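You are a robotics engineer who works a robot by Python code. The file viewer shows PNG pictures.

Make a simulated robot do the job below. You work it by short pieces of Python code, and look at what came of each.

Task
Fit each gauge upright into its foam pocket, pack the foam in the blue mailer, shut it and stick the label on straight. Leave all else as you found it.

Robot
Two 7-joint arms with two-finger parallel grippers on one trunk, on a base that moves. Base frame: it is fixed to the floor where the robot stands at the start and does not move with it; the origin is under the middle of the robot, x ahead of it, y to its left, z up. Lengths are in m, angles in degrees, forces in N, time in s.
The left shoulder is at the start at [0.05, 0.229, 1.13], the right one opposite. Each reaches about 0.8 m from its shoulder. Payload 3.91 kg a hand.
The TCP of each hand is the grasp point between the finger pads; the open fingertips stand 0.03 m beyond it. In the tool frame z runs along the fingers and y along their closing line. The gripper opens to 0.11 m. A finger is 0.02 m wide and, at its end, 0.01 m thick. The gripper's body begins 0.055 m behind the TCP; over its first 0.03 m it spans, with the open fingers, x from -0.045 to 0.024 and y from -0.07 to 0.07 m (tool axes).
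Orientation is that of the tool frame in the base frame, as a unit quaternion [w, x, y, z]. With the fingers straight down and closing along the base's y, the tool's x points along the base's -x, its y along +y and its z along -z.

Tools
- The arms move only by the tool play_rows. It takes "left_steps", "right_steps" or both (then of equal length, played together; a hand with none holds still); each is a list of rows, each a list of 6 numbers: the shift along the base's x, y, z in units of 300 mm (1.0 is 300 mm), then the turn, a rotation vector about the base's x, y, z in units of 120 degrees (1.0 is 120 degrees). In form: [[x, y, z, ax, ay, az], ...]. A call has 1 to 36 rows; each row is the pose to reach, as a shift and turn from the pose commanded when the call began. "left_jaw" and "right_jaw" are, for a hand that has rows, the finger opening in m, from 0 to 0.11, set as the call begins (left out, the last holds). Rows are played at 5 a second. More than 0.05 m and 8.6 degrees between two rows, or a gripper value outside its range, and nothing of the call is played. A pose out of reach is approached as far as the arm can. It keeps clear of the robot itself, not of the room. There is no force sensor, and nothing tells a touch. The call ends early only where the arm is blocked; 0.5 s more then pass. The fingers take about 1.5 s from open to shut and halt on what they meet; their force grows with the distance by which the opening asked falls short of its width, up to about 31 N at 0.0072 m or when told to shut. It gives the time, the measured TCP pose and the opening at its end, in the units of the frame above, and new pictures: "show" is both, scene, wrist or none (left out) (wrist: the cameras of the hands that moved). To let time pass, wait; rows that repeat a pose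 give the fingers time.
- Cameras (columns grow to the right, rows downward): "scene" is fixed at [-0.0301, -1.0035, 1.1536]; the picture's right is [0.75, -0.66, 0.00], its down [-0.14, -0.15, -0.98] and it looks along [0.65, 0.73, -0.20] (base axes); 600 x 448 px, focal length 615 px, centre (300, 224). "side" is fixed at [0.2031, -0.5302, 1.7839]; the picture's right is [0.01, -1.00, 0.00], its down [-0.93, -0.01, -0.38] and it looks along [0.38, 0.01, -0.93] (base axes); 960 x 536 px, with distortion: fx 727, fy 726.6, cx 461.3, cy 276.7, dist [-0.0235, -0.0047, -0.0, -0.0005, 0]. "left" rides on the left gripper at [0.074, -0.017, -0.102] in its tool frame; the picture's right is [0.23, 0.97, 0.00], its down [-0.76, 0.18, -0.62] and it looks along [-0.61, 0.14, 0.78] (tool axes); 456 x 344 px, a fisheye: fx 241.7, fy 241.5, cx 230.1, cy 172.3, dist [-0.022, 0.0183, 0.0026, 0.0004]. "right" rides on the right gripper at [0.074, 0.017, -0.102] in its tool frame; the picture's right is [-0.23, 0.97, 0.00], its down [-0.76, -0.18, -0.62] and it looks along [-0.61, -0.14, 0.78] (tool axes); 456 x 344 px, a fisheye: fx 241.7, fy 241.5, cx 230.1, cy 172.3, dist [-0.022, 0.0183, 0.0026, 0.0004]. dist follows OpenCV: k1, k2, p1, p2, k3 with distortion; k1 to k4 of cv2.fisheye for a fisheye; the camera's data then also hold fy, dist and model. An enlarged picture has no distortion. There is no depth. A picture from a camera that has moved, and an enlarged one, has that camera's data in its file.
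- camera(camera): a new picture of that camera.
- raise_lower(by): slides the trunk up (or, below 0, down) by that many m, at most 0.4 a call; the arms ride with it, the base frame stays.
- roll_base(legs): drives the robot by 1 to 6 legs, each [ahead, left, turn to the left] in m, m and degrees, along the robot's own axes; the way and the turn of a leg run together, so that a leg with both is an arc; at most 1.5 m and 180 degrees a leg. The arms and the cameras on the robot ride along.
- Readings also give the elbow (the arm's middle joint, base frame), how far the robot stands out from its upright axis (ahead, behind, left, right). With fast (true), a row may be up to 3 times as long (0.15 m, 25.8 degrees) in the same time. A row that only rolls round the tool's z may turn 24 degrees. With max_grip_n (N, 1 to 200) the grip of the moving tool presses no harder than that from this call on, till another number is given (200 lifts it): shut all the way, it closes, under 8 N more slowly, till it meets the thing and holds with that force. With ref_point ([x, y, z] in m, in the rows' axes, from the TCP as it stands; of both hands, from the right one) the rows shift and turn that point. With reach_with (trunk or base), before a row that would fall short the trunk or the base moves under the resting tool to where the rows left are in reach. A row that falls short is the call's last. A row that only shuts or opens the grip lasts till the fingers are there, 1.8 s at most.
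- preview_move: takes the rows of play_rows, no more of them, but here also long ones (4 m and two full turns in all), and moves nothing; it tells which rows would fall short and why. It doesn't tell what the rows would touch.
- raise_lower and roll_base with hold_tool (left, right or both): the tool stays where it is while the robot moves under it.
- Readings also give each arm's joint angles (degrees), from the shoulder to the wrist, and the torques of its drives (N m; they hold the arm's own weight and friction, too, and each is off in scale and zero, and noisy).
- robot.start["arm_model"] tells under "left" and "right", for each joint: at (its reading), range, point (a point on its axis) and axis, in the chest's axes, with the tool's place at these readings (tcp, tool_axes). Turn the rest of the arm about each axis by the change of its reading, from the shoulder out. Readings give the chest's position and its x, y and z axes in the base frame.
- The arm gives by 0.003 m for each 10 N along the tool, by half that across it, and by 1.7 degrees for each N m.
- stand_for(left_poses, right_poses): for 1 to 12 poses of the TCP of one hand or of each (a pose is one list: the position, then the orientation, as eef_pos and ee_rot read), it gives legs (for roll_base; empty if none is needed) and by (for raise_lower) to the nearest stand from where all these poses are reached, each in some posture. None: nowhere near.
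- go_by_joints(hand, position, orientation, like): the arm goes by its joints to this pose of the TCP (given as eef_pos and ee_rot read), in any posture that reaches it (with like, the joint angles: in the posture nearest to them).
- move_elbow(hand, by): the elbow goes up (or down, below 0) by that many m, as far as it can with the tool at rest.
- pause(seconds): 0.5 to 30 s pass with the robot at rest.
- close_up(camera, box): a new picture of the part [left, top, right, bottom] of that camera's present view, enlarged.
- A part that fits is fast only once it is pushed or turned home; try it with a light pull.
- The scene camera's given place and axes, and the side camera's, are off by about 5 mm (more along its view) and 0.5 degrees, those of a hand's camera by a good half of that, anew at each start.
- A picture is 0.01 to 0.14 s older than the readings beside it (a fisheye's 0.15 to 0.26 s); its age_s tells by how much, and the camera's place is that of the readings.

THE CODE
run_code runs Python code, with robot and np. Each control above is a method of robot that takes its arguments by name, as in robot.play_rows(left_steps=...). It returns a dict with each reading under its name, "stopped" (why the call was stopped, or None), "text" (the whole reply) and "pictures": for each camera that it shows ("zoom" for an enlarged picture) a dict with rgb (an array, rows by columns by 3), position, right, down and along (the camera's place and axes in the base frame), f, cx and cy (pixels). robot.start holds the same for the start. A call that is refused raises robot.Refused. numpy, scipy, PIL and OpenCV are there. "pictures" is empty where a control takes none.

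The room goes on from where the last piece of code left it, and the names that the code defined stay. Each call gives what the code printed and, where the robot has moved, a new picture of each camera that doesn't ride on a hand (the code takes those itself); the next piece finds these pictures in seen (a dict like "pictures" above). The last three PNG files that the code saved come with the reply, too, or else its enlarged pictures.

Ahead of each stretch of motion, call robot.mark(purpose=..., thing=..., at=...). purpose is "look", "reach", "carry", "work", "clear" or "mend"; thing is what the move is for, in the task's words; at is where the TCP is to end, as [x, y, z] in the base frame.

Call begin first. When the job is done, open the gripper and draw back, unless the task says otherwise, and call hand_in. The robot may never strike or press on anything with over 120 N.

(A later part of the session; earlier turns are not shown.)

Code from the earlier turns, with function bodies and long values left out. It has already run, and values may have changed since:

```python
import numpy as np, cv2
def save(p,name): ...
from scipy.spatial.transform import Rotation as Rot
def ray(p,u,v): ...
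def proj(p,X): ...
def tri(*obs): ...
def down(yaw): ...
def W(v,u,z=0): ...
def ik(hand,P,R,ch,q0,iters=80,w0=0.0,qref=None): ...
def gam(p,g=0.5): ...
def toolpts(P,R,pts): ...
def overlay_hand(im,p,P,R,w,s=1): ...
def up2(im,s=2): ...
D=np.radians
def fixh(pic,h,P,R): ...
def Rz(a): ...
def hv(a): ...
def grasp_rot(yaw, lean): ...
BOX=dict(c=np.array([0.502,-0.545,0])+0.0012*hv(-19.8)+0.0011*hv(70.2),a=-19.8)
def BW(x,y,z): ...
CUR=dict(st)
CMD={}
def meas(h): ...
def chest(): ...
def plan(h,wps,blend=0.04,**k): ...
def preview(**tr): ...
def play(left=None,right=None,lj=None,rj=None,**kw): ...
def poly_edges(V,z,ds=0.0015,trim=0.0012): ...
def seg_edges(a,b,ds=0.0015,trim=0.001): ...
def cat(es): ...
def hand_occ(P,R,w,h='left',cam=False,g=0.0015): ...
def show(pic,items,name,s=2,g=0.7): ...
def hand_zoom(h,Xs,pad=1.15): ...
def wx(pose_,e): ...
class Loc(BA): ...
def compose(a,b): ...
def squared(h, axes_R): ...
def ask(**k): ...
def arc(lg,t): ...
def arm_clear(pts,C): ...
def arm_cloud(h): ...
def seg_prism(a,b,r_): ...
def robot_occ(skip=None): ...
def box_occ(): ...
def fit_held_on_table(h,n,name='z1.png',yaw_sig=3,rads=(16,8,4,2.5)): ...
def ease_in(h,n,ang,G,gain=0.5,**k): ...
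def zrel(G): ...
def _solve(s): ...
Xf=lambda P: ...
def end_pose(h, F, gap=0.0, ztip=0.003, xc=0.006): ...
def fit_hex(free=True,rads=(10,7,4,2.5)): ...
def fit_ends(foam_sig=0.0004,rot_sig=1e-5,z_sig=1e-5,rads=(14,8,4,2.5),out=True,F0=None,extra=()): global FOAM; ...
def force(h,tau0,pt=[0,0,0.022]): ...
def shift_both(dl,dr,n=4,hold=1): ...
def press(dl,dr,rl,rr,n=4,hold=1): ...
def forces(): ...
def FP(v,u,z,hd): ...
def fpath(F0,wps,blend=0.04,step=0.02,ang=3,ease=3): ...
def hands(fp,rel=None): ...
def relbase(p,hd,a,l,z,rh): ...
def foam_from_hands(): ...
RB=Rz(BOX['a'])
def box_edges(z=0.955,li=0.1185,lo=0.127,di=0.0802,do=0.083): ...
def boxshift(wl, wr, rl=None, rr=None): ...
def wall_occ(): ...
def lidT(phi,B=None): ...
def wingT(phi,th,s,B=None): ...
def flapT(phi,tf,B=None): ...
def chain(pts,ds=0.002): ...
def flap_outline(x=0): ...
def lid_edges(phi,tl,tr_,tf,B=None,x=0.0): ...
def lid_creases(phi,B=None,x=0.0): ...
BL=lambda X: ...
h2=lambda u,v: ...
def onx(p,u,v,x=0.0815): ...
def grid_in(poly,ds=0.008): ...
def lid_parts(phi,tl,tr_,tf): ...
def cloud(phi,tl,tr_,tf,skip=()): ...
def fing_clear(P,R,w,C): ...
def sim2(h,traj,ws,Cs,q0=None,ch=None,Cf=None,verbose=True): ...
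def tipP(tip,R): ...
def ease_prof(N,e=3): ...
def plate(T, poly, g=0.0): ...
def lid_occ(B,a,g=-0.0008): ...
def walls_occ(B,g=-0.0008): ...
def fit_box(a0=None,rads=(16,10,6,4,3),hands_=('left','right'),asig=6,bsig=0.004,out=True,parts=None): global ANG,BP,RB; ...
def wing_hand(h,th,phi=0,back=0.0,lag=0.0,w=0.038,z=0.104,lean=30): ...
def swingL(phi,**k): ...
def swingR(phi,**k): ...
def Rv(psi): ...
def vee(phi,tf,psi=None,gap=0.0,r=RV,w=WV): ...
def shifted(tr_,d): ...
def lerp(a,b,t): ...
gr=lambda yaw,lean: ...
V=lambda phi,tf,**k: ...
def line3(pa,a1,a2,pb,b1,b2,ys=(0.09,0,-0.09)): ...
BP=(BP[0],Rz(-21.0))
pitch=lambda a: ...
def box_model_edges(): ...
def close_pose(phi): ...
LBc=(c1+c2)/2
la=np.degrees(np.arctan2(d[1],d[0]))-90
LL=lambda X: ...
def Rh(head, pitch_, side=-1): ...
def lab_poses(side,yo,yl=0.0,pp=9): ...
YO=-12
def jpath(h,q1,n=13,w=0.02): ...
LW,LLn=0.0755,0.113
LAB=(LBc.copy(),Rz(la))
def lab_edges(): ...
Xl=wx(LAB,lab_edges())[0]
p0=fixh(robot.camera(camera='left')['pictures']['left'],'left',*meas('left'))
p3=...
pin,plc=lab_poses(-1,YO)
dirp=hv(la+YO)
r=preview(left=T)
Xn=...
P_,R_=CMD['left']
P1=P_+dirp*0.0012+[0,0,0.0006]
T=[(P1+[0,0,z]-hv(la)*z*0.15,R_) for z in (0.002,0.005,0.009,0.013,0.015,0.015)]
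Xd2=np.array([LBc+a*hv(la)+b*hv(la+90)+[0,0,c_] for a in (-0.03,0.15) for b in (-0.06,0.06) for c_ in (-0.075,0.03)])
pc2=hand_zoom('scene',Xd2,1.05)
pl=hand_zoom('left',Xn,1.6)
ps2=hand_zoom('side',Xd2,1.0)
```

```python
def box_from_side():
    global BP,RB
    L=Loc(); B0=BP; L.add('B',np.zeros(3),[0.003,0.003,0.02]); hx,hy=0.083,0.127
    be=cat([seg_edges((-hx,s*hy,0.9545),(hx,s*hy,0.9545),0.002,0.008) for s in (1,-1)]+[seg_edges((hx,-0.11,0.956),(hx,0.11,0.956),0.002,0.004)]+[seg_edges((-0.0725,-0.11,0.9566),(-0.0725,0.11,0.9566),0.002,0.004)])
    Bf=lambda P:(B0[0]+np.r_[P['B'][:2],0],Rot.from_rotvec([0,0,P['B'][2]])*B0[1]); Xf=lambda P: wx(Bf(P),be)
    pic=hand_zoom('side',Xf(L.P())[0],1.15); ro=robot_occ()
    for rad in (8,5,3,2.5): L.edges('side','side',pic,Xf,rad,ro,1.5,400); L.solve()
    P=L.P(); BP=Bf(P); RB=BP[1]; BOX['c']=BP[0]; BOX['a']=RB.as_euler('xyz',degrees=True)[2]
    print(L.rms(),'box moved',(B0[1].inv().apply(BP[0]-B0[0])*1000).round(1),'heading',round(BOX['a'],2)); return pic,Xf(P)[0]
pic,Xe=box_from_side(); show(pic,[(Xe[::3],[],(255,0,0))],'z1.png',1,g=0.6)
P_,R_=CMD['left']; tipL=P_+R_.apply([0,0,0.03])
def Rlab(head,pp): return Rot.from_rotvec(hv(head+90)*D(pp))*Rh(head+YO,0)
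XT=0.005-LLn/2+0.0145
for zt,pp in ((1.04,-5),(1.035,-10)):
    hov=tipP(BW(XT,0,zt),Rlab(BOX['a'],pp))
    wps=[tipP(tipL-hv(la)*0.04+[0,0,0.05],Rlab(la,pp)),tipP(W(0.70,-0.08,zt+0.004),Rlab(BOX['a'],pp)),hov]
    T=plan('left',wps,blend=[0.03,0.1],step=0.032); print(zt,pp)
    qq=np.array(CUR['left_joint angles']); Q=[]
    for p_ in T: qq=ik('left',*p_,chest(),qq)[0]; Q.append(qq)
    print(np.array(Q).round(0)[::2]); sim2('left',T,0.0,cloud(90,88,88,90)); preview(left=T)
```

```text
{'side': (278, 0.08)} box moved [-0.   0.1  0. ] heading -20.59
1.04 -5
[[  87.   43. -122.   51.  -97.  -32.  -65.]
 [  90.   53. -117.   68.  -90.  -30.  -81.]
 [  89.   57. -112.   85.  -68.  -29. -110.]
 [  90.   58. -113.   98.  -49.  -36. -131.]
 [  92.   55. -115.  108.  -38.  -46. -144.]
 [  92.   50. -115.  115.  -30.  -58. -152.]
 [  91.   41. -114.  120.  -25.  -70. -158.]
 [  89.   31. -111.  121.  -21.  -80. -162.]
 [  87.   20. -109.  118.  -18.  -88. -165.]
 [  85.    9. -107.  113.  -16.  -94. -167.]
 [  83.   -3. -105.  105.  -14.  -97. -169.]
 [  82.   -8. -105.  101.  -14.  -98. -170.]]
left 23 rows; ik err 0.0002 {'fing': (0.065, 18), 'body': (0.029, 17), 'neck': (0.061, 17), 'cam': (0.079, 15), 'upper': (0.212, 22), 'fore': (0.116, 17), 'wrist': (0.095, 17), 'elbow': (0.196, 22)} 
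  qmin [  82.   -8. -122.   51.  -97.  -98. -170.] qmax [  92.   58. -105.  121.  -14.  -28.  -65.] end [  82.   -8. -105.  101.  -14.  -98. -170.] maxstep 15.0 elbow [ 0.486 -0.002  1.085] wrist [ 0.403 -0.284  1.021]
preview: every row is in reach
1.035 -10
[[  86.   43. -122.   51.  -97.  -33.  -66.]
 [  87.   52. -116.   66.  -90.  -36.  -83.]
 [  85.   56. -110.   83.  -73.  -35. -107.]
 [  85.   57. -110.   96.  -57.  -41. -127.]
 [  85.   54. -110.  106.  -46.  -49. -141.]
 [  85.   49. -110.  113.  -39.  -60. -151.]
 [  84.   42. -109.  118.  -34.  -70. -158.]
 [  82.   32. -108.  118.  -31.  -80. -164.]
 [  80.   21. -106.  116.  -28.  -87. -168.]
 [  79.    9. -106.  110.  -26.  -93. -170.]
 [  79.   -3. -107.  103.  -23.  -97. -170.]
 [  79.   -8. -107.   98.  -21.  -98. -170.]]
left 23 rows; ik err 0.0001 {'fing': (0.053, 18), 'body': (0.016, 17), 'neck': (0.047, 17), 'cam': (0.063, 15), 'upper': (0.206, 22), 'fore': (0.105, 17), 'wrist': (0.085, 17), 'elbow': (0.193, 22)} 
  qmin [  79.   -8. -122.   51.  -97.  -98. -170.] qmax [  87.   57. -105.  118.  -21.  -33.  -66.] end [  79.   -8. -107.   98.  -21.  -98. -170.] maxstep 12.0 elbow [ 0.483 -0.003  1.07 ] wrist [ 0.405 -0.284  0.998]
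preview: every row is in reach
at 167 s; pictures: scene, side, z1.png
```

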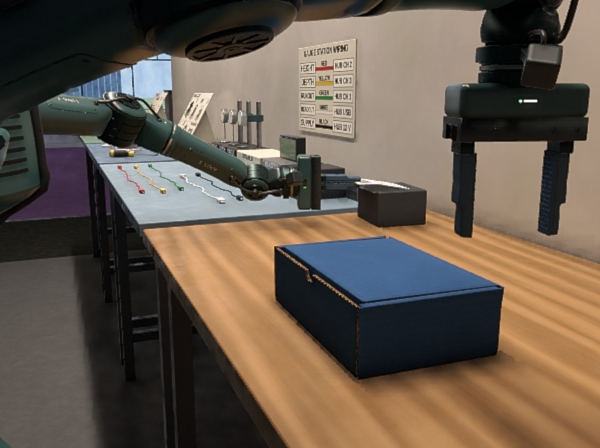

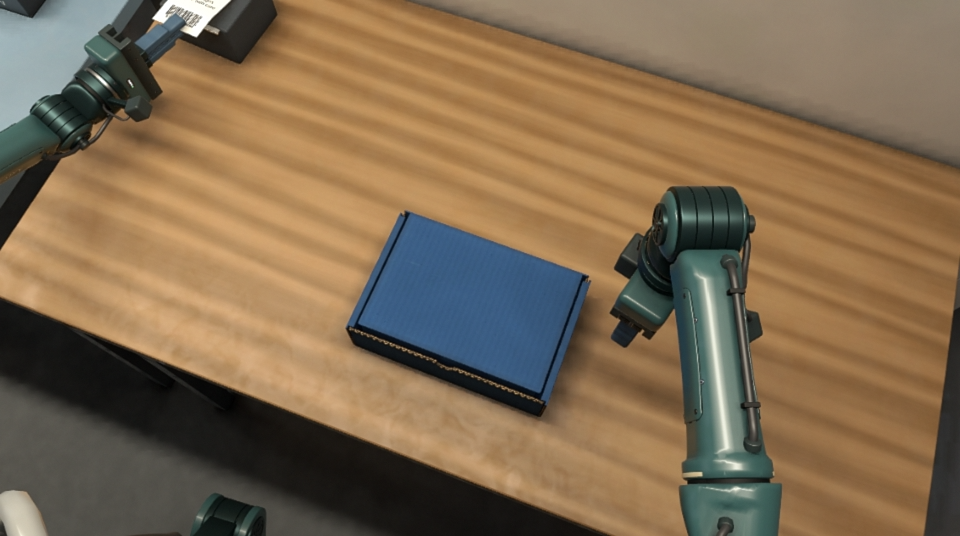

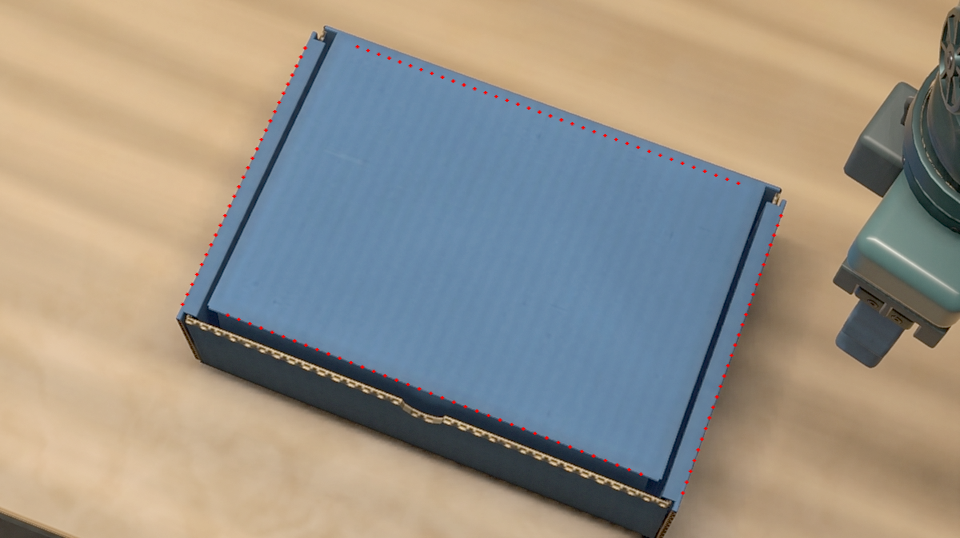

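```python
XT=0.007-LLn/2+0.0145
hov=tipP(BW(XT,0,1.035),Rlab(BOX['a'],2))
wps=[tipP(tipL-hv(la)*0.04+[0,0,0.055],Rlab(la,-4)),tipP(W(0.70,-0.08,1.046),Rlab(BOX['a'],-4)),hov]
T=plan('left',wps,blend=[0.03,0.1],step=0.032); T+=[T[-1]]*2
r=preview(left=T)
if 'every row' in r['text']:
    robot.mark(purpose='carry',thing='label',at=[float(a) for a in hov[0]])
    play(left=T)
    Xh=np.array([BW(x,y,z) for x in (-0.09,0.09) for y in (-0.07,0.07) for z in (0.955,1.05)])
    ps=hand_zoom('side',Xh,1.05); pc=hand_zoom('scene',Xh,1.05); save(gam(ps,0.9),'z1.png'); save(up2(gam(pc,0.7),2),'z2.png')
    p0=fixh(robot.camera(camera='left')['pictures']['left'],'left',*meas('left')); save(up2(gam(p0,0.8),2),'z3.png')
```

```text
preview: every row is in reach
left pos [ 0.4472 -0.507   1.0388] err mm [ 1.6 -1.4  2.8] rot err [-0.1   0.22 -0.18] w 0.0001 
   q [96.6, -10.8, -109.9, 101.7, 7.0, -95.9, -157.2] elbow vu [ 0.485 -0.017  1.158] 
   tau [11.88, 1.58, 6.74, -0.96, -0.63, -0.27, -0.07]
t 171.9 chest [0.073, -0.2056, 1.1287] base [0.0744, -0.2052, -19.2]
at 172 s; pictures: scene, side, z1.png, z2.png, z3.png
```

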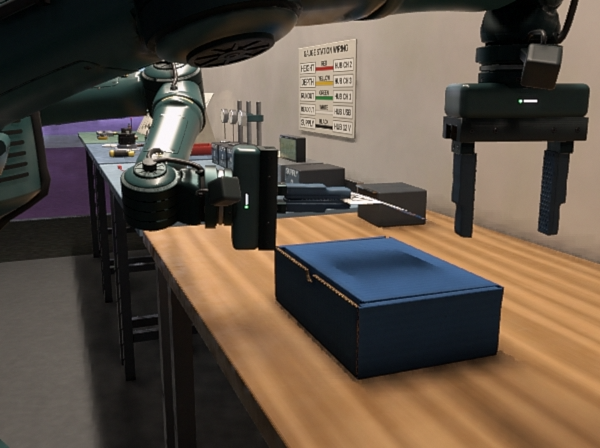

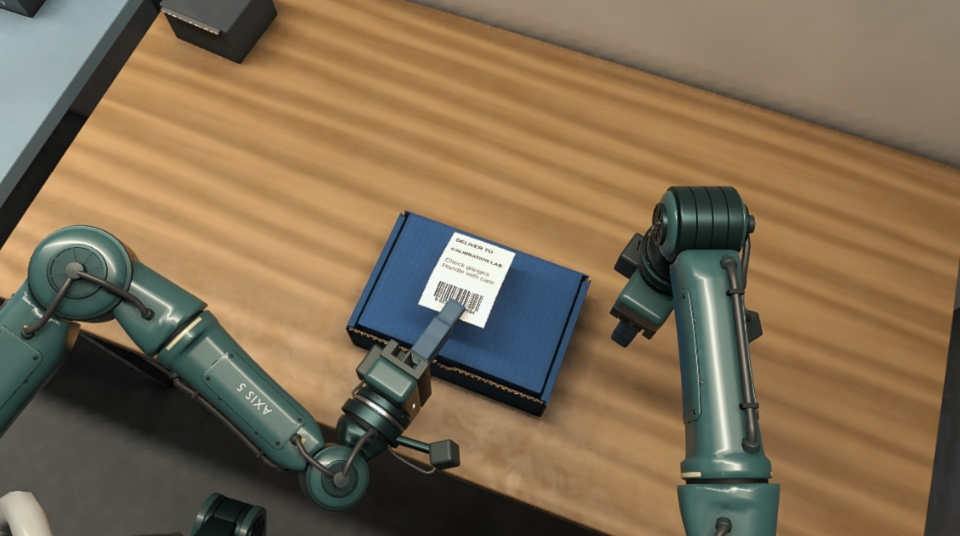

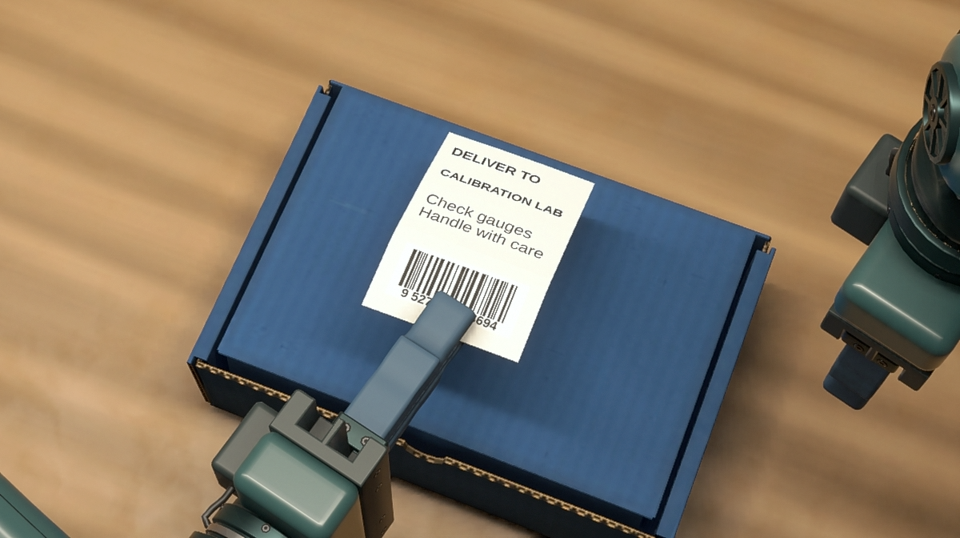

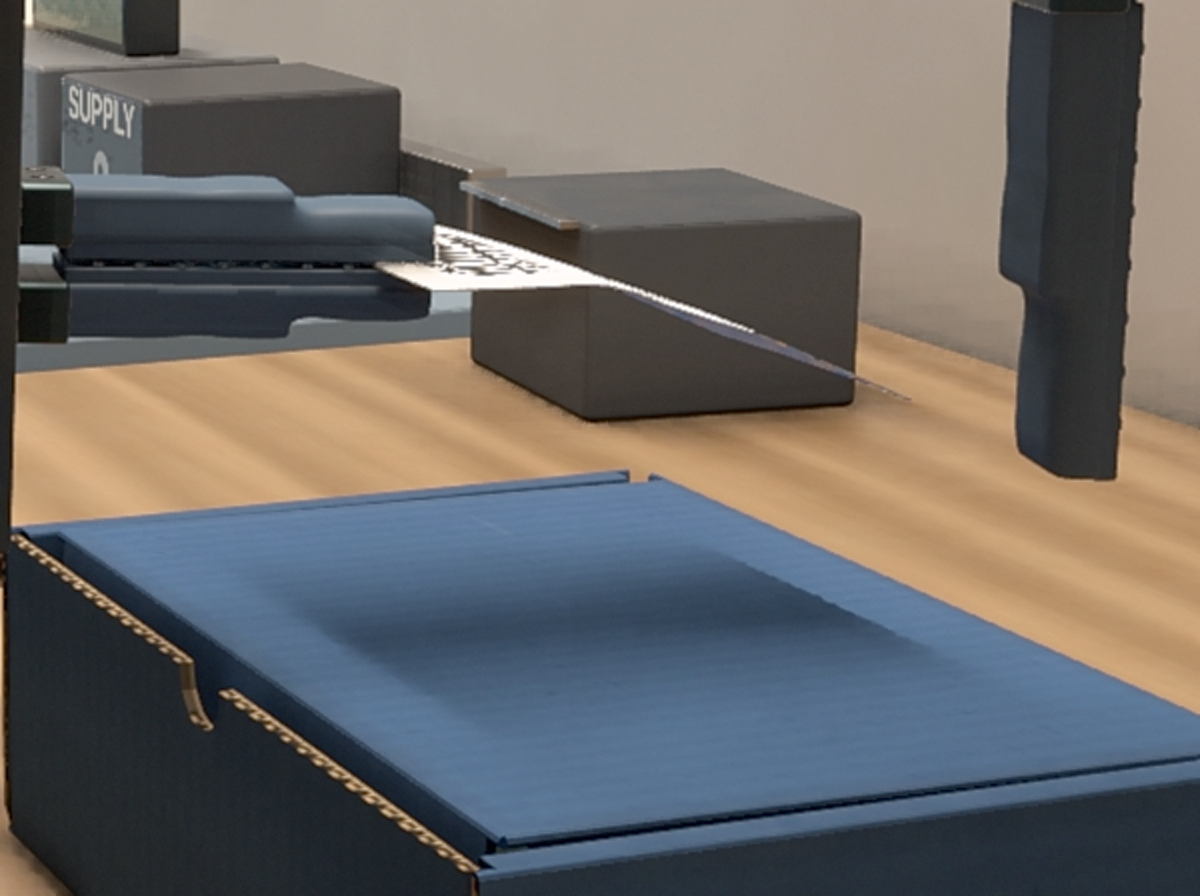

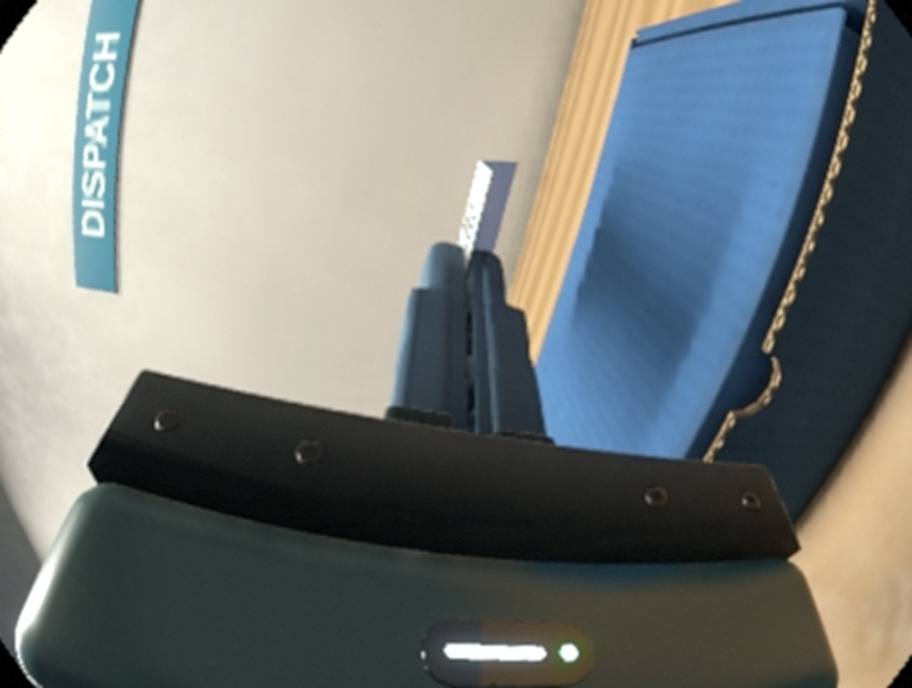

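```python
for n,a_,b_ in (('FR',(432,289),(518,361)),('BR',(910,398),(594,184))):
    X,e=tri((pc,*h2(*a_)),(ps,*b_)); print(n,(BL(X)*1000).round(1),e)
SEG=LLn/3
def label_chain(p):
    # p: x,y,z of near edge's middle (box frame), yaw, roll, three strip slopes (down positive)
    R=Rot.from_euler('xz',[p[4],p[3]]); pts=[np.zeros(3)]
    for a in p[5:8]: pts.append(pts[-1]+SEG*np.array([np.cos(a),0,-np.sin(a)]))
    y=np.array([0,LW/2,0]); es=[seg_edges(pts[i]+s*y,pts[i+1]+s*y,0.0015,0.003) for i in range(3) for s in (1,-1)]+[seg_edges(pts[i]-y,pts[i]+y,0.0015,0.003) for i in (0,3)]
    return wx(compose(BP,(np.array(p[:3]),R)),cat(es))
def fit_label(p0,zsig=0.002,asig=0.1,rads=(12,7,4,2.5),scene=True):
    L=Loc(); L.add('p',p0,[0.004,0.004,zsig,0.05,0.01,asig,asig,asig]); Xf=lambda P: label_chain(P['p'])
    X0=Xf(L.P())[0]; pics=[(c,hand_zoom(c,X0,1.35)) for c in (('side','scene') if scene else ('side',))]; ro=robot_occ()
    for rad in rads:
        for c,pic in pics:
            if c=='scene':
                def Xs(P): X,T=Xf(P); k=(BL(X)[:,1]-BL(X)[:,1].min()<0.004) if not hasattr(Xs,'k') else Xs.k; Xs.k=k; return X[k],T[k]
                L.edges(c,c,pic,Xs,rad,ro,3.0,60)
            else: L.edges(c,c,pic,Xf,rad,ro,1.0,300)
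        L.solve()
    p=L.P()['p']; print(L.rms(),'near edge mm',(p[:3]*1000).round(1),'yaw,roll,slopes',np.degrees(p[3:]).round(2),'sd yaw',np.degrees(L.sd['p'][3]).round(2))
    for i,(c,pic) in enumerate(pics): show(pic,[(label_chain(p)[0][::3],ro,(255,0,0))],'z%d.png'%(i+1),1 if c=='side' else 2,g=0.9)
    return p
tipm=BL(meas('left')[0]+meas('left')[1].apply([0,0,0.03])); print('tip',tipm)
pLab=fit_label(np.array([tipm[0]-0.0145,tipm[1],tipm[2],0,0,D(2),D(21),D(27)]))
```

```text
FR [ -47.7  -33.7 1037.3] [0.0001, 0.0001]
BR [  60.   -33.3 1007.5] [0.0002, 0.0002]
tip [-0.033  -0.0009  1.0377]
{'side': (96, 0.25), 'scene': (60, 0.2)} near edge mm [ -48.4   -2.2 1038. ] yaw,roll,slopes [ 0.25  0.05  1.22 21.52 21.24] sd yaw 0.11
at 172 s; pictures: z1.png, z2.png
```

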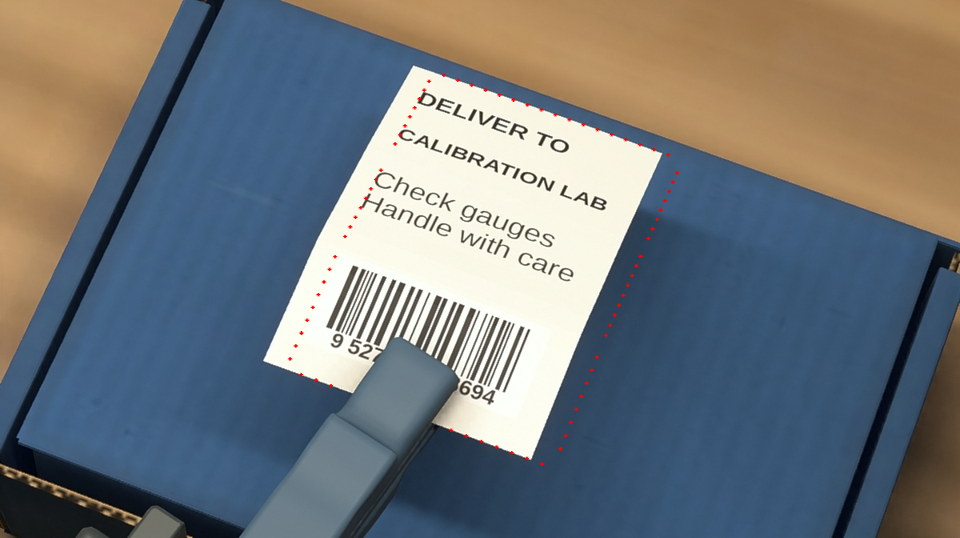

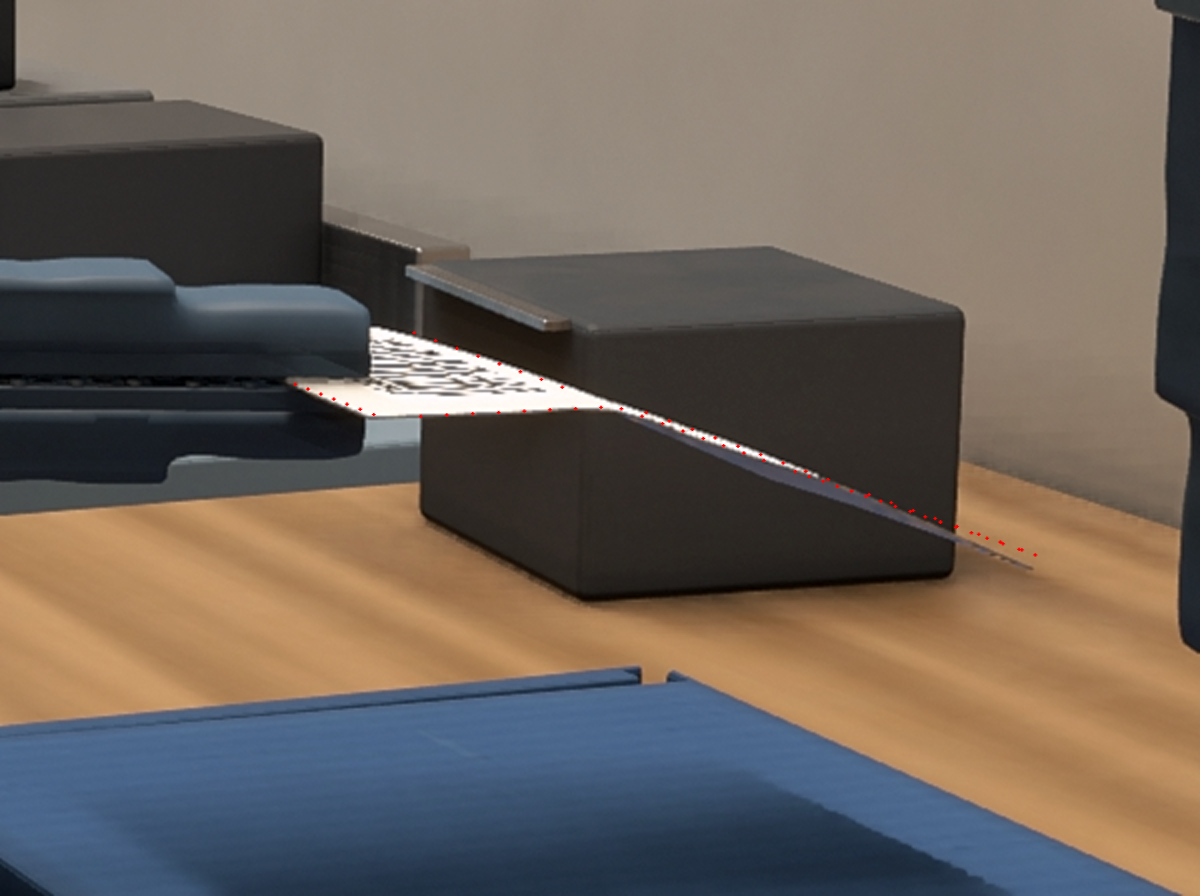

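```python
pLab=fit_label(np.array([-0.0478,0.004,1.0376,D(0.2),0,D(1.2),D(20),D(26)]),zsig=0.0007,asig=0.03,rads=(8,5,3,2.5),scene=False)
```

```text
{'side': (227, 0.17)} near edge mm [ -48.9    3.7 1039.4] yaw,roll,slopes [ 0.21  0.01 -0.14 19.8  23.98] sd yaw 0.05
at 172 s; pictures: z1.png
```

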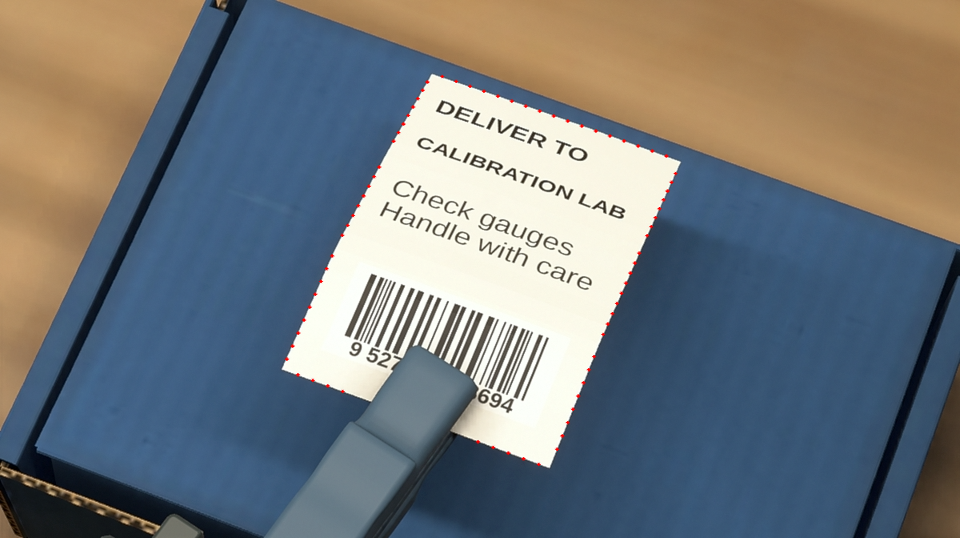

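```python
P_,R_=CMD['left']; tipc=P_+R_.apply([0,0,0.03]); cur=np.array([-0.0340,0.0038,1.0380])
def lay(x,z,p):
    R=Rot.from_rotvec(RB.apply([0,D(p-2),0]))*Rz(-0.2)*R_; return tipP(tipc+RB.apply(np.array([x,0.0,z])-cur),R)
T=[lay(-0.0332,1.032,2),lay(-0.0315,1.020,2),lay(-0.0300,1.006,2),lay(-0.0293,0.995,2),lay(-0.0295,0.987,2.5),lay(-0.0311,0.9825,7),lay(-0.0324,0.978,12),lay(-0.0329,0.974,17),lay(-0.0331,0.9715,20.5),lay(-0.0331,0.9705,22)]
for i,f in enumerate((0.2,0.55,0.9)): T[i]=(T[i][0]+RB.apply([0,0.0038*(1-f),0]),T[i][1])
T+=[T[-1]]
sim2('left',T,0.0,lid_parts(90,88,88,90)['rim']); r=preview(left=T)
if 'every row' in r['text']:
    robot.mark(purpose='carry',thing='label',at=[float(a) for a in T[-1][0]])
    play(left=T)
    pLab=fit_label(np.array([-0.0465,0.0,0.976,0,0,D(22),D(7),D(0)]),zsig=0.001,asig=0.03,rads=(20,12,6,3,2.5),scene=False)
    Xh=np.array([BW(x,y,z) for x in (-0.09,0.08) for y in (-0.05,0.05) for z in (0.955,0.99)])
    pc=hand_zoom('scene',Xh,1.05); save(up2(gam(pc,0.7),2),'z2.png')
    p0=hand_zoom('left',Xh[4:].tolist()+[BW(-0.06,-0.05,0.955),BW(-0.06,0.05,0.99)],1.1); save(up2(gam(p0,0.8),2),'z3.png')
```

```text
left 11 rows; ik err 0.0002 {'fing': (0.014, 7), 'body': (0.022, 3), 'neck': (0.06, 4), 'cam': (0.083, 4), 'upper': (0.217, 4), 'fore': (0.123, 4), 'wrist': (0.113, 4), 'elbow': (0.198, 4)} 
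  qmin [  91.  -14. -116.   97.    3.  -96. -160.] qmax [  96.   -9. -105.  101.   20.  -88. -153.] end [  91.   -9. -105.   99.   20.  -88. -160.] maxstep 4.0 elbow [ 0.489 -0.005  1.126] wrist [ 0.421 -0.287  1.048]
preview: every row is in reach
left pos [ 0.4474 -0.5109  0.978 ] err mm [ 0.3 -0.8 -0.5] rot err [-0.04 -0.15  0.02] w 0.0001 
   q [90.9, -8.8, -105.3, 98.8, 20.0, -87.3, -159.7] elbow vu [ 0.49  -0.004  1.129] 
   tau [11.09, 0.91, 7.43, -0.63, -0.53, 0.0, -0.05]
t 174.4 chest [0.073, -0.2057, 1.1287] base [0.0744, -0.2052, -19.2]
{'side': (227, 0.08)} near edge mm [-48.2  -0.1 976.9] yaw,roll,slopes [ 0.3  -0.07 20.66  3.67 -0.99] sd yaw 0.05
at 174 s; pictures: scene, side, z1.png, z2.png, z3.png
```

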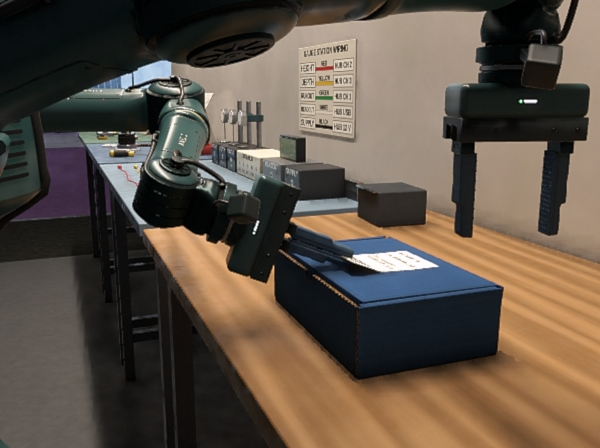

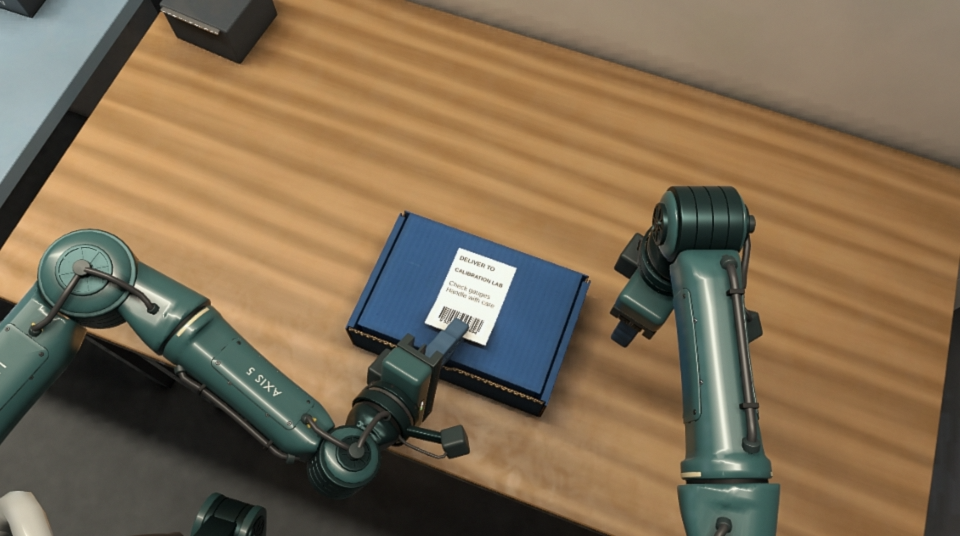

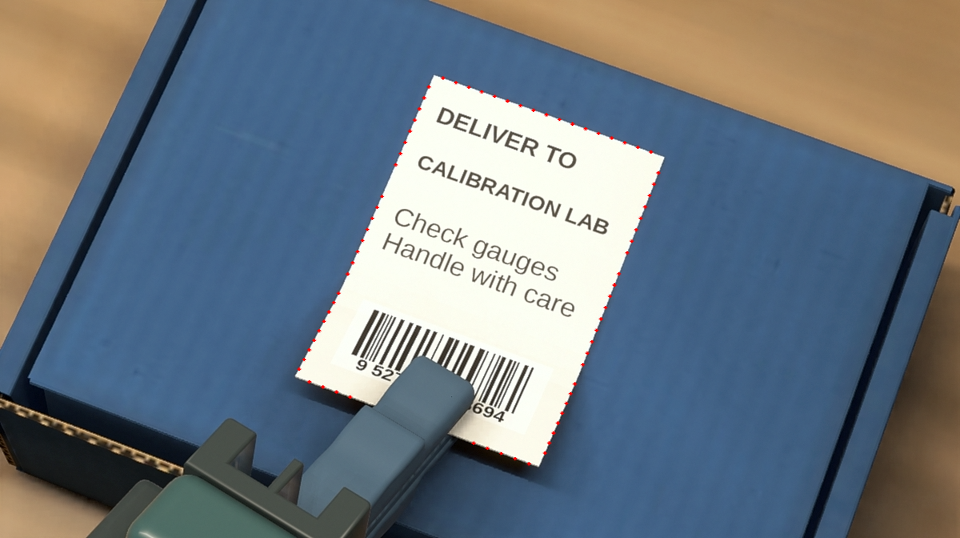

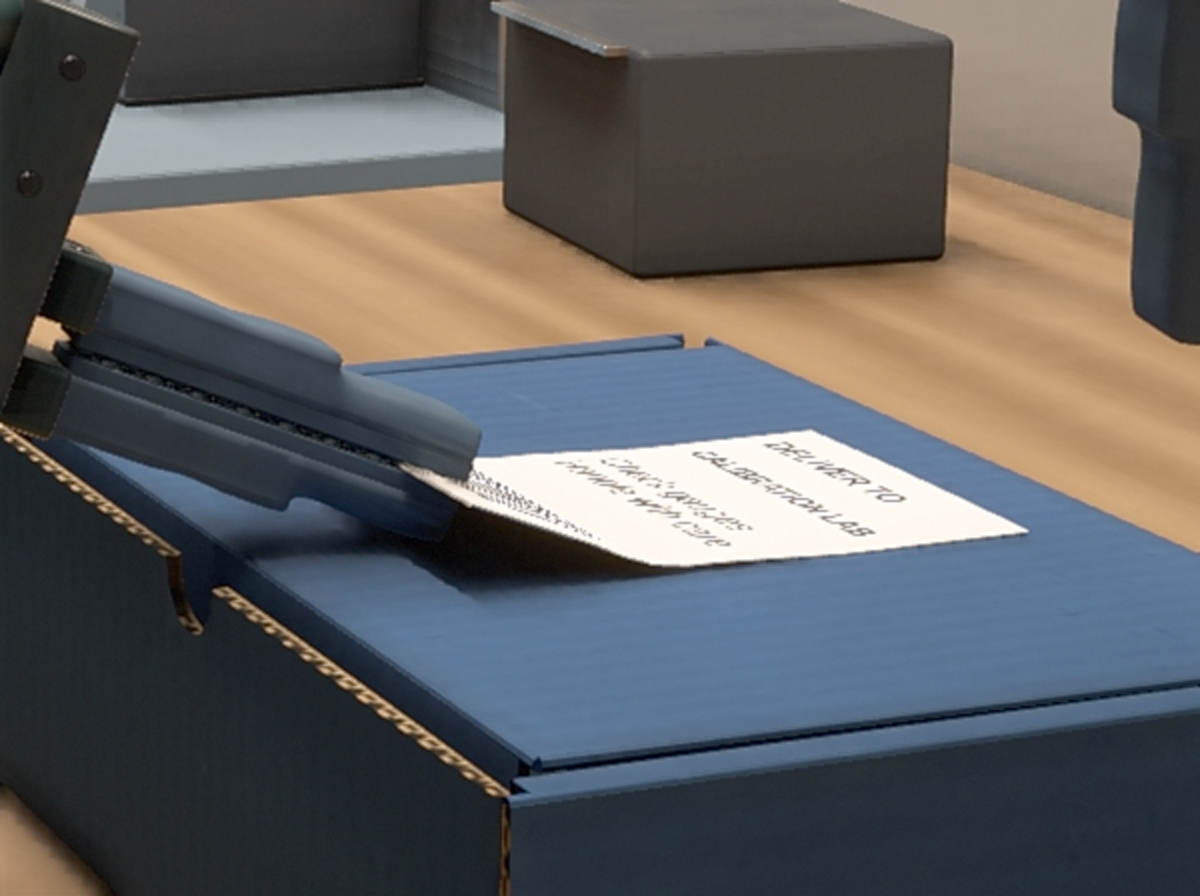

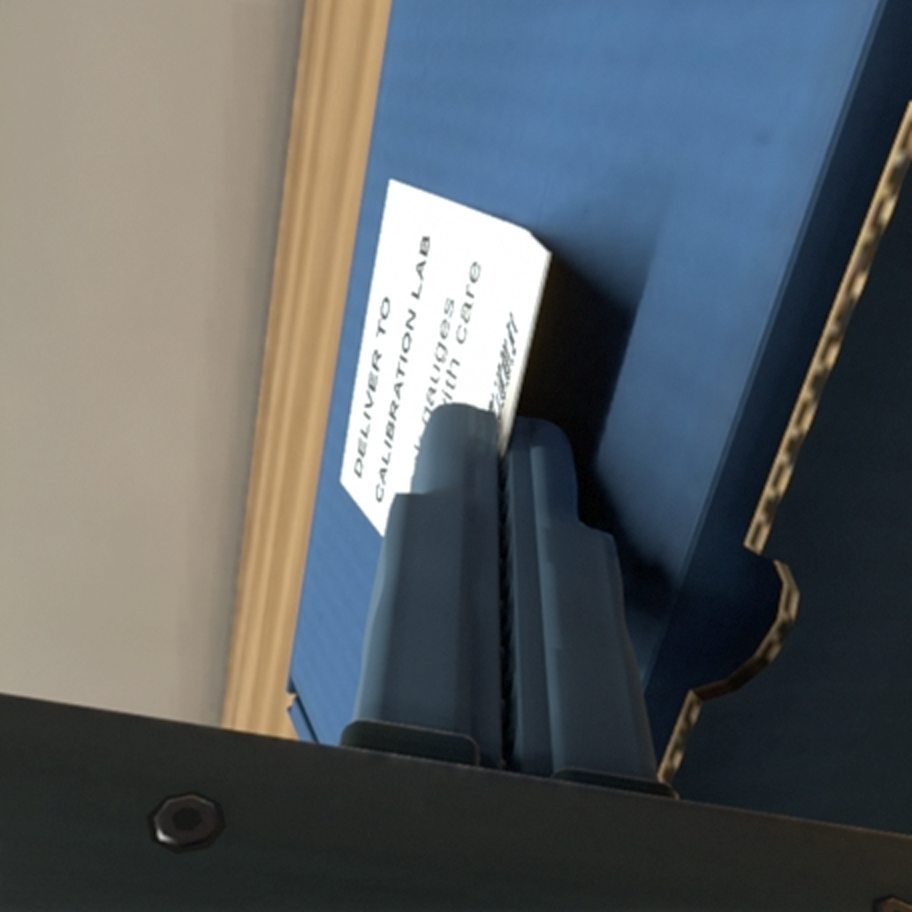

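```python
Xh=np.array([BW(x,y,z) for x in (-0.09,0.08) for y in (-0.05,0.05) for z in (0.955,0.99)])
ps=hand_zoom('side',Xh,1.05)
def corner(pic,uv,s=1):
    g=cv2.cvtColor(pic['rgb'],cv2.COLOR_RGB2GRAY).astype(np.float32); c=np.array([[uv]],np.float32); cv2.cornerSubPix(g,c,(9,9),(-1,-1),(3,40,0.01)); return c[0,0]
Xc=label_chain(pLab)[0]; p=pLab
for n,sy,a_ in (('BR',-1,(1028,532)),('BL',1,(812,431))):
    X0=BW(0.0625,sy*LW/2,0.9612); uv=corner(ps,proj(ps,X0)[0]); X,e=tri((pc,*h2(*a_)),(ps,*uv)); print(n,uv,(BL(X)*1000).round(1),e)
print('joint R on plane y=-0.0378',end=' '); o,d=ray(pc,*h2(655,567)); o=BL(o); d=RB.inv().apply(d); print(((o+d*(-0.0378-o[1])/d[1])*1000).round(1))
for n,uv in (('lid right edge front',(541,764)),('lid right edge mid',(900,720)),('lid right edge back',(1195,684))):
    o,d=ray(pc,*h2(*uv)); o=BL(o); d=RB.inv().apply(d); print(n,((o+d*(-0.115-o[1])/d[1])*1000).round(1))
```

```text
BR [631.1347 159.7056] [ 64.5 -36.9 956.4] [0.0, 0.0]
BL [458.8318  97.7315] [ 64.4  39.  956.5] [0.0001, 0.0001]
joint R on plane y=-0.0378 [-11.1 -37.8 958.3]
lid right edge front [ -71.2 -115.   955.6]
lid right edge mid [  -9.4 -115.   955. ]
lid right edge back [  44.8 -115.   954.4]
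at 174 s; pictures: 737_zoom.png
```

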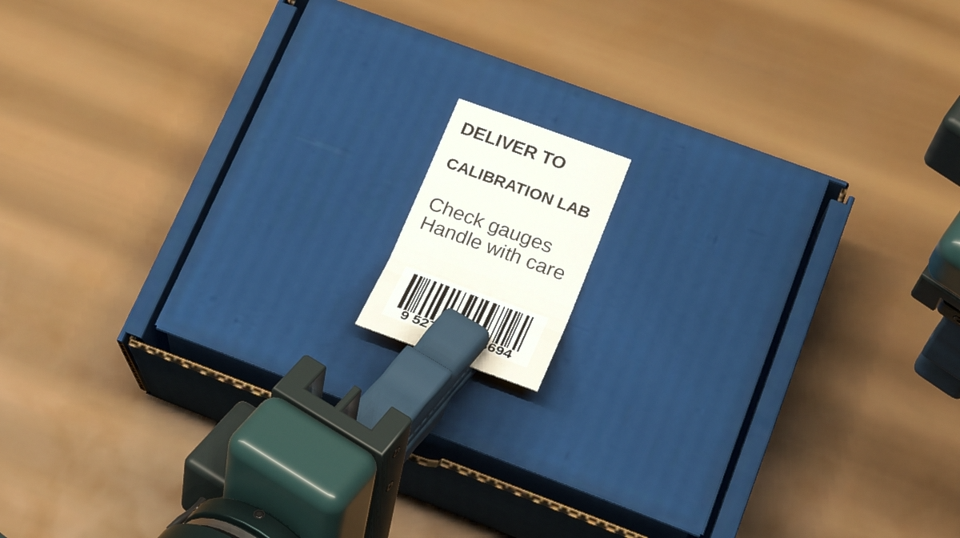

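```python
RP=RB*grasp_rot(0,0); WP=0.036
def dab(x,z): return tipP(BW(x,0.001,z),RP)
T=plan('right',[tipP(BW(0.05,-0.03,1.005),RB*down(6)),dab(0.046,0.968)],blend=0.03,step=0.036,ang=8)+[dab(0.046,z) for z in (0.961,0.956,0.953,0.9518,0.9518,0.9518)]
PL,RL=meas('left'); CL=np.vstack([toolpts(PL,RL,[[x,y,z] for x in (-0.045,-0.024,0,0.024) for y in (-0.05,0,0.05) for z in (-0.055,-0.085,-0.115)]+[[x,y,z] for x in (-0.01,0.01) for y in (-0.014,0.014) for z in (-0.05,-0.02,0.01,0.03)]),arm_cloud('left')[:182]])
sim2('right',T,WP,CL); r=preview(right=T)
if 'every row' in r['text']:
    robot.mark(purpose='work',thing='label',at=[float(a) for a in T[-1][0]])
    play(right=T,rj=WP)
    Xh=np.array([BW(x,y,z) for x in (-0.09,0.09) for y in (-0.13,0.05) for z in (0.945,0.99)])
    pc=hand_zoom('scene',Xh,1.05); save(up2(gam(pc,0.7),2),'z1.png')
    p0=fixh(robot.camera(camera='right')['pictures']['right'],'right',*meas('right')); save(up2(gam(p0,0.9),2),'z2.png')
    for n,x in (('front',-0.0725),): print('tip z',(meas('right')[0]+meas('right')[1].apply([0,0,0.03]))[2])
```

```text
right 18 rows; ik err 0.0002 {'fing': (0.062, 12), 'body': (0.075, 15), 'neck': (0.102, 15), 'cam': (0.051, 15), 'upper': (0.137, 14), 'fore': (0.125, 17), 'wrist': (0.128, 15), 'elbow': (0.178, 15)} 
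  qmin [ 109.   26. -115.   70.  107.  -95.  -50.] qmax [ 115.   46. -110.   73.  113.  -80.   42.] end [ 109.   26. -115.   73.  112.  -80.   42.] maxstep 10.0 elbow [ 0.464 -0.516  1.215] wrist [ 0.7   -0.334  1.172]
preview: every row is in reach
right pos [ 0.5463 -0.5515  0.9864] err mm [-0.7 -2.2  4.6] rot err [ 0.09 -0.13 -0.03] w 0.0363 
   q [108.5, 26.2, -113.8, 72.0, 110.8, -81.1, 42.2] elbow vu [ 0.463 -0.516  1.215] 
   tau [12.41, -2.7, 4.34, -1.36, 0.25, 0.69, -0.21]
t 178.1 chest [0.0707, -0.2061, 1.1326] base [0.0743, -0.2052, -19.2]
tip z 0.9564001199641308
at 178 s; pictures: scene, side, z1.png, z2.png
```

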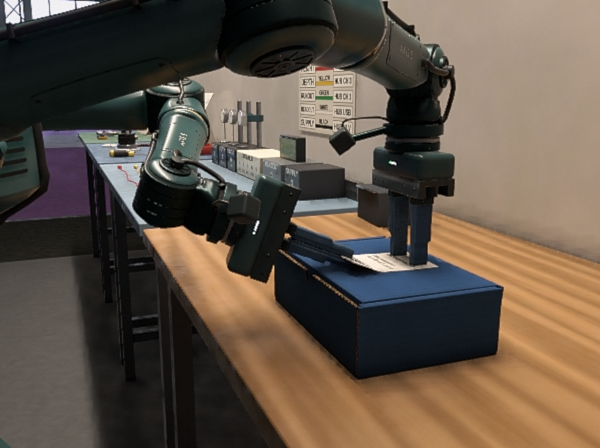

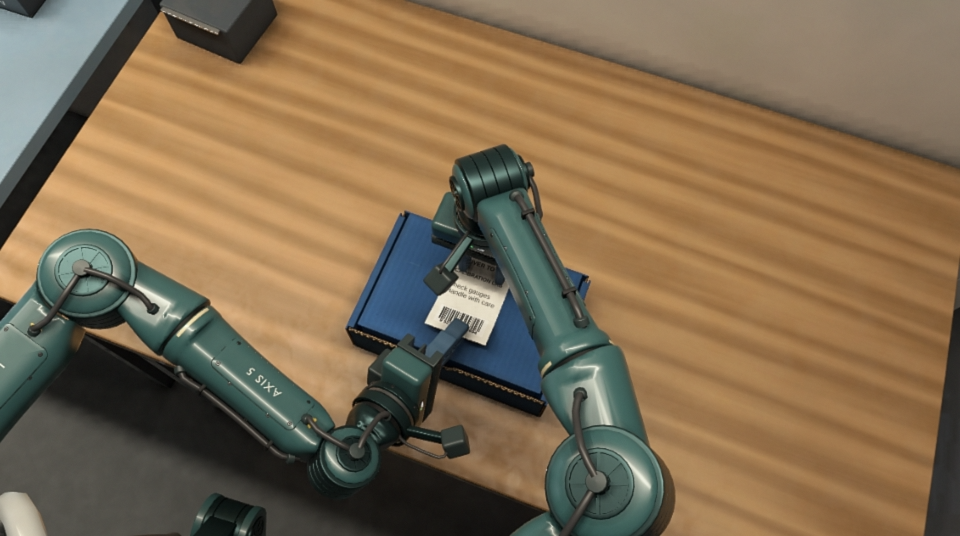

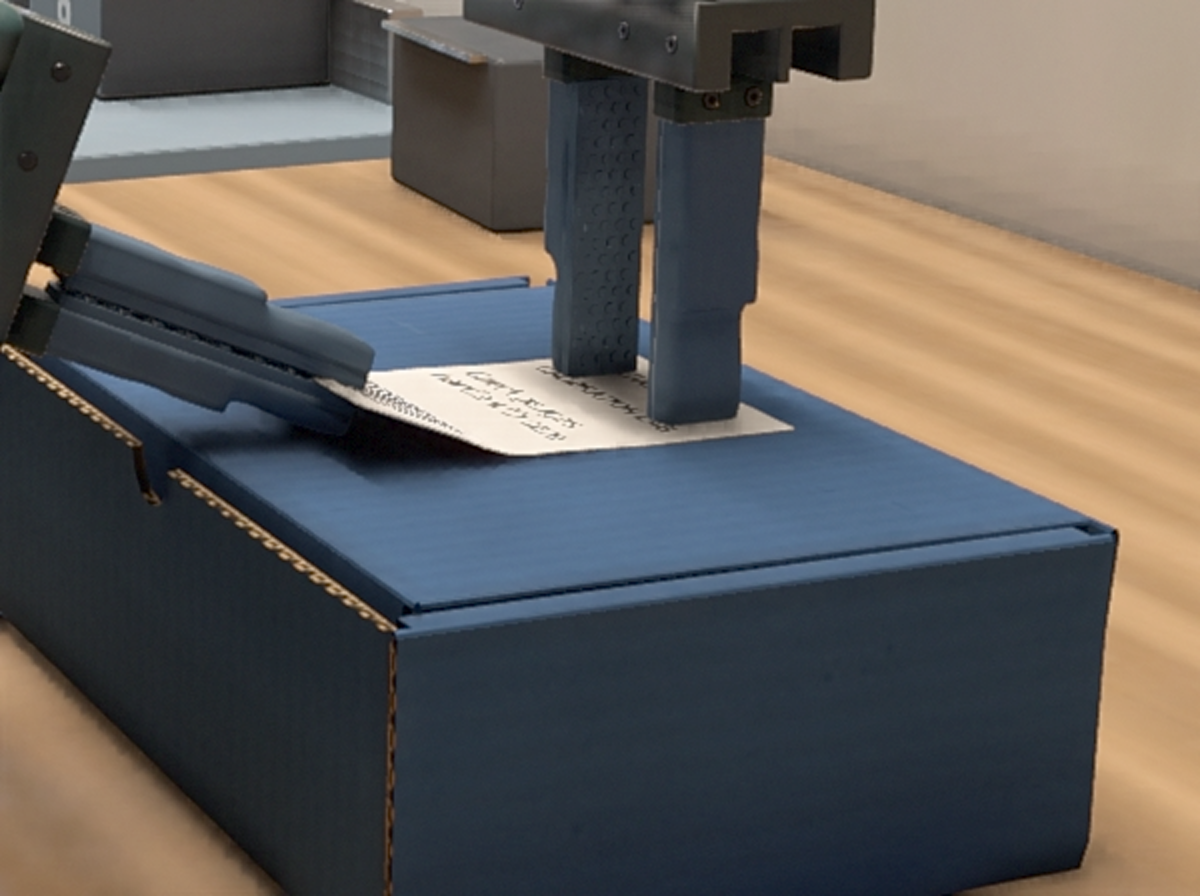

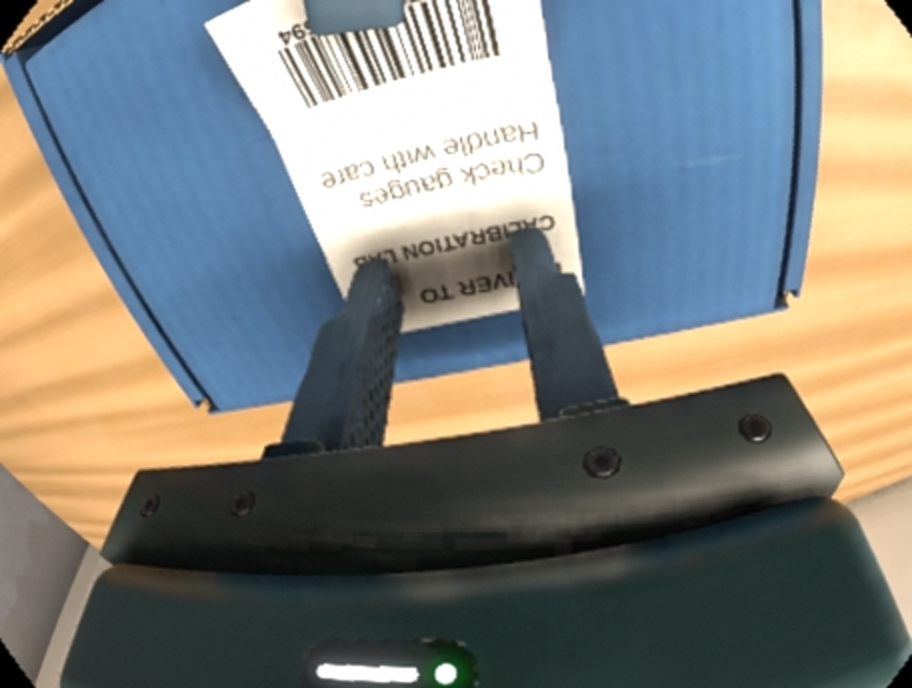

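```python
P_,R_=CMD['left']; ax_=R_.apply([0,0,1])
TL=[(P_+[0,0,0.001],R_),(P_+[0,0,0.002],R_),(P_+[0,0,0.002],R_)]+[(P_+[0,0,0.002]-ax_*d,R_) for d in (0.004,0.011,0.02,0.03,0.036,0.038)]
TR=[dab(0.046,0.9505)]+[dab(0.046,0.9495)]*(len(TL)-1)
sim2('left',TL,0.006,lid_parts(90,88,88,90)['rim']); r=preview(left=TL,right=TR)
if 'every row' in r['text']:
    robot.mark(purpose='clear',thing='label',at=[float(a) for a in TL[-1][0]])
    play(left=TL,right=TR,lj=0.006)
    pc=hand_zoom('scene',Xh,1.05); save(up2(gam(pc,0.7),2),'z1.png')
    p0=fixh(robot.camera(camera='right')['pictures']['right'],'right',*meas('right')); save(up2(gam(p0,0.9),2),'z2.png')
    p0=fixh(robot.camera(camera='left')['pictures']['left'],'left',*meas('left')); save(up2(gam(p0,0.9),2),'z3.png')
    print('tip z',(meas('right')[0]+meas('right')[1].apply([0,0,0.03]))[2])
```

```text
left 9 rows; ik err 0.0002 {'fing': (0.012, 0), 'body': (0.033, 0), 'neck': (0.071, 0), 'cam': (0.092, 0), 'upper': (0.235, 0), 'fore': (0.139, 0), 'wrist': (0.124, 0), 'elbow': (0.212, 2)} 
  qmin [  91.   -9. -106.   99.   20.  -94. -159.] qmax [  92.   -9. -104.  106.   21.  -87. -158.] end [  92.   -9. -104.  106.   21.  -94. -158.] maxstep 2.0 elbow [ 0.488 -0.006  1.138] wrist [ 0.387 -0.279  1.064]
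preview: every row is in reach
left pos [ 0.4176 -0.4907  0.9953] err mm [-0.1 -0.2  0.9] rot err [-0.04 -0.15  0.02] w 0.0065 
   q [95.2, -9.7, -105.4, 105.9, 24.1, -93.0, -155.5] elbow vu [ 0.488 -0.012  1.152] 
   tau [10.63, 1.26, 6.43, -1.34, -0.68, -0.22, 0.0]
right pos [ 0.5476 -0.5497  0.9857] err mm [ 0.6 -0.4  6.2] rot err [-0.08 -0.45 -0.14] w 0.0358 
   q [109.3, 25.8, -115.2, 72.0, 111.6, -80.1, 42.2] elbow vu [ 0.464 -0.516  1.218] 
   tau [11.65, -1.48, 2.92, -1.21, 0.15, 0.37, -0.25]
t 181.0 chest [0.0692, -0.2059, 1.1305] base [0.0744, -0.2052, -19.2]
tip z 0.9557009593553133
at 181 s; pictures: scene, side, z1.png, z2.png, z3.png
```

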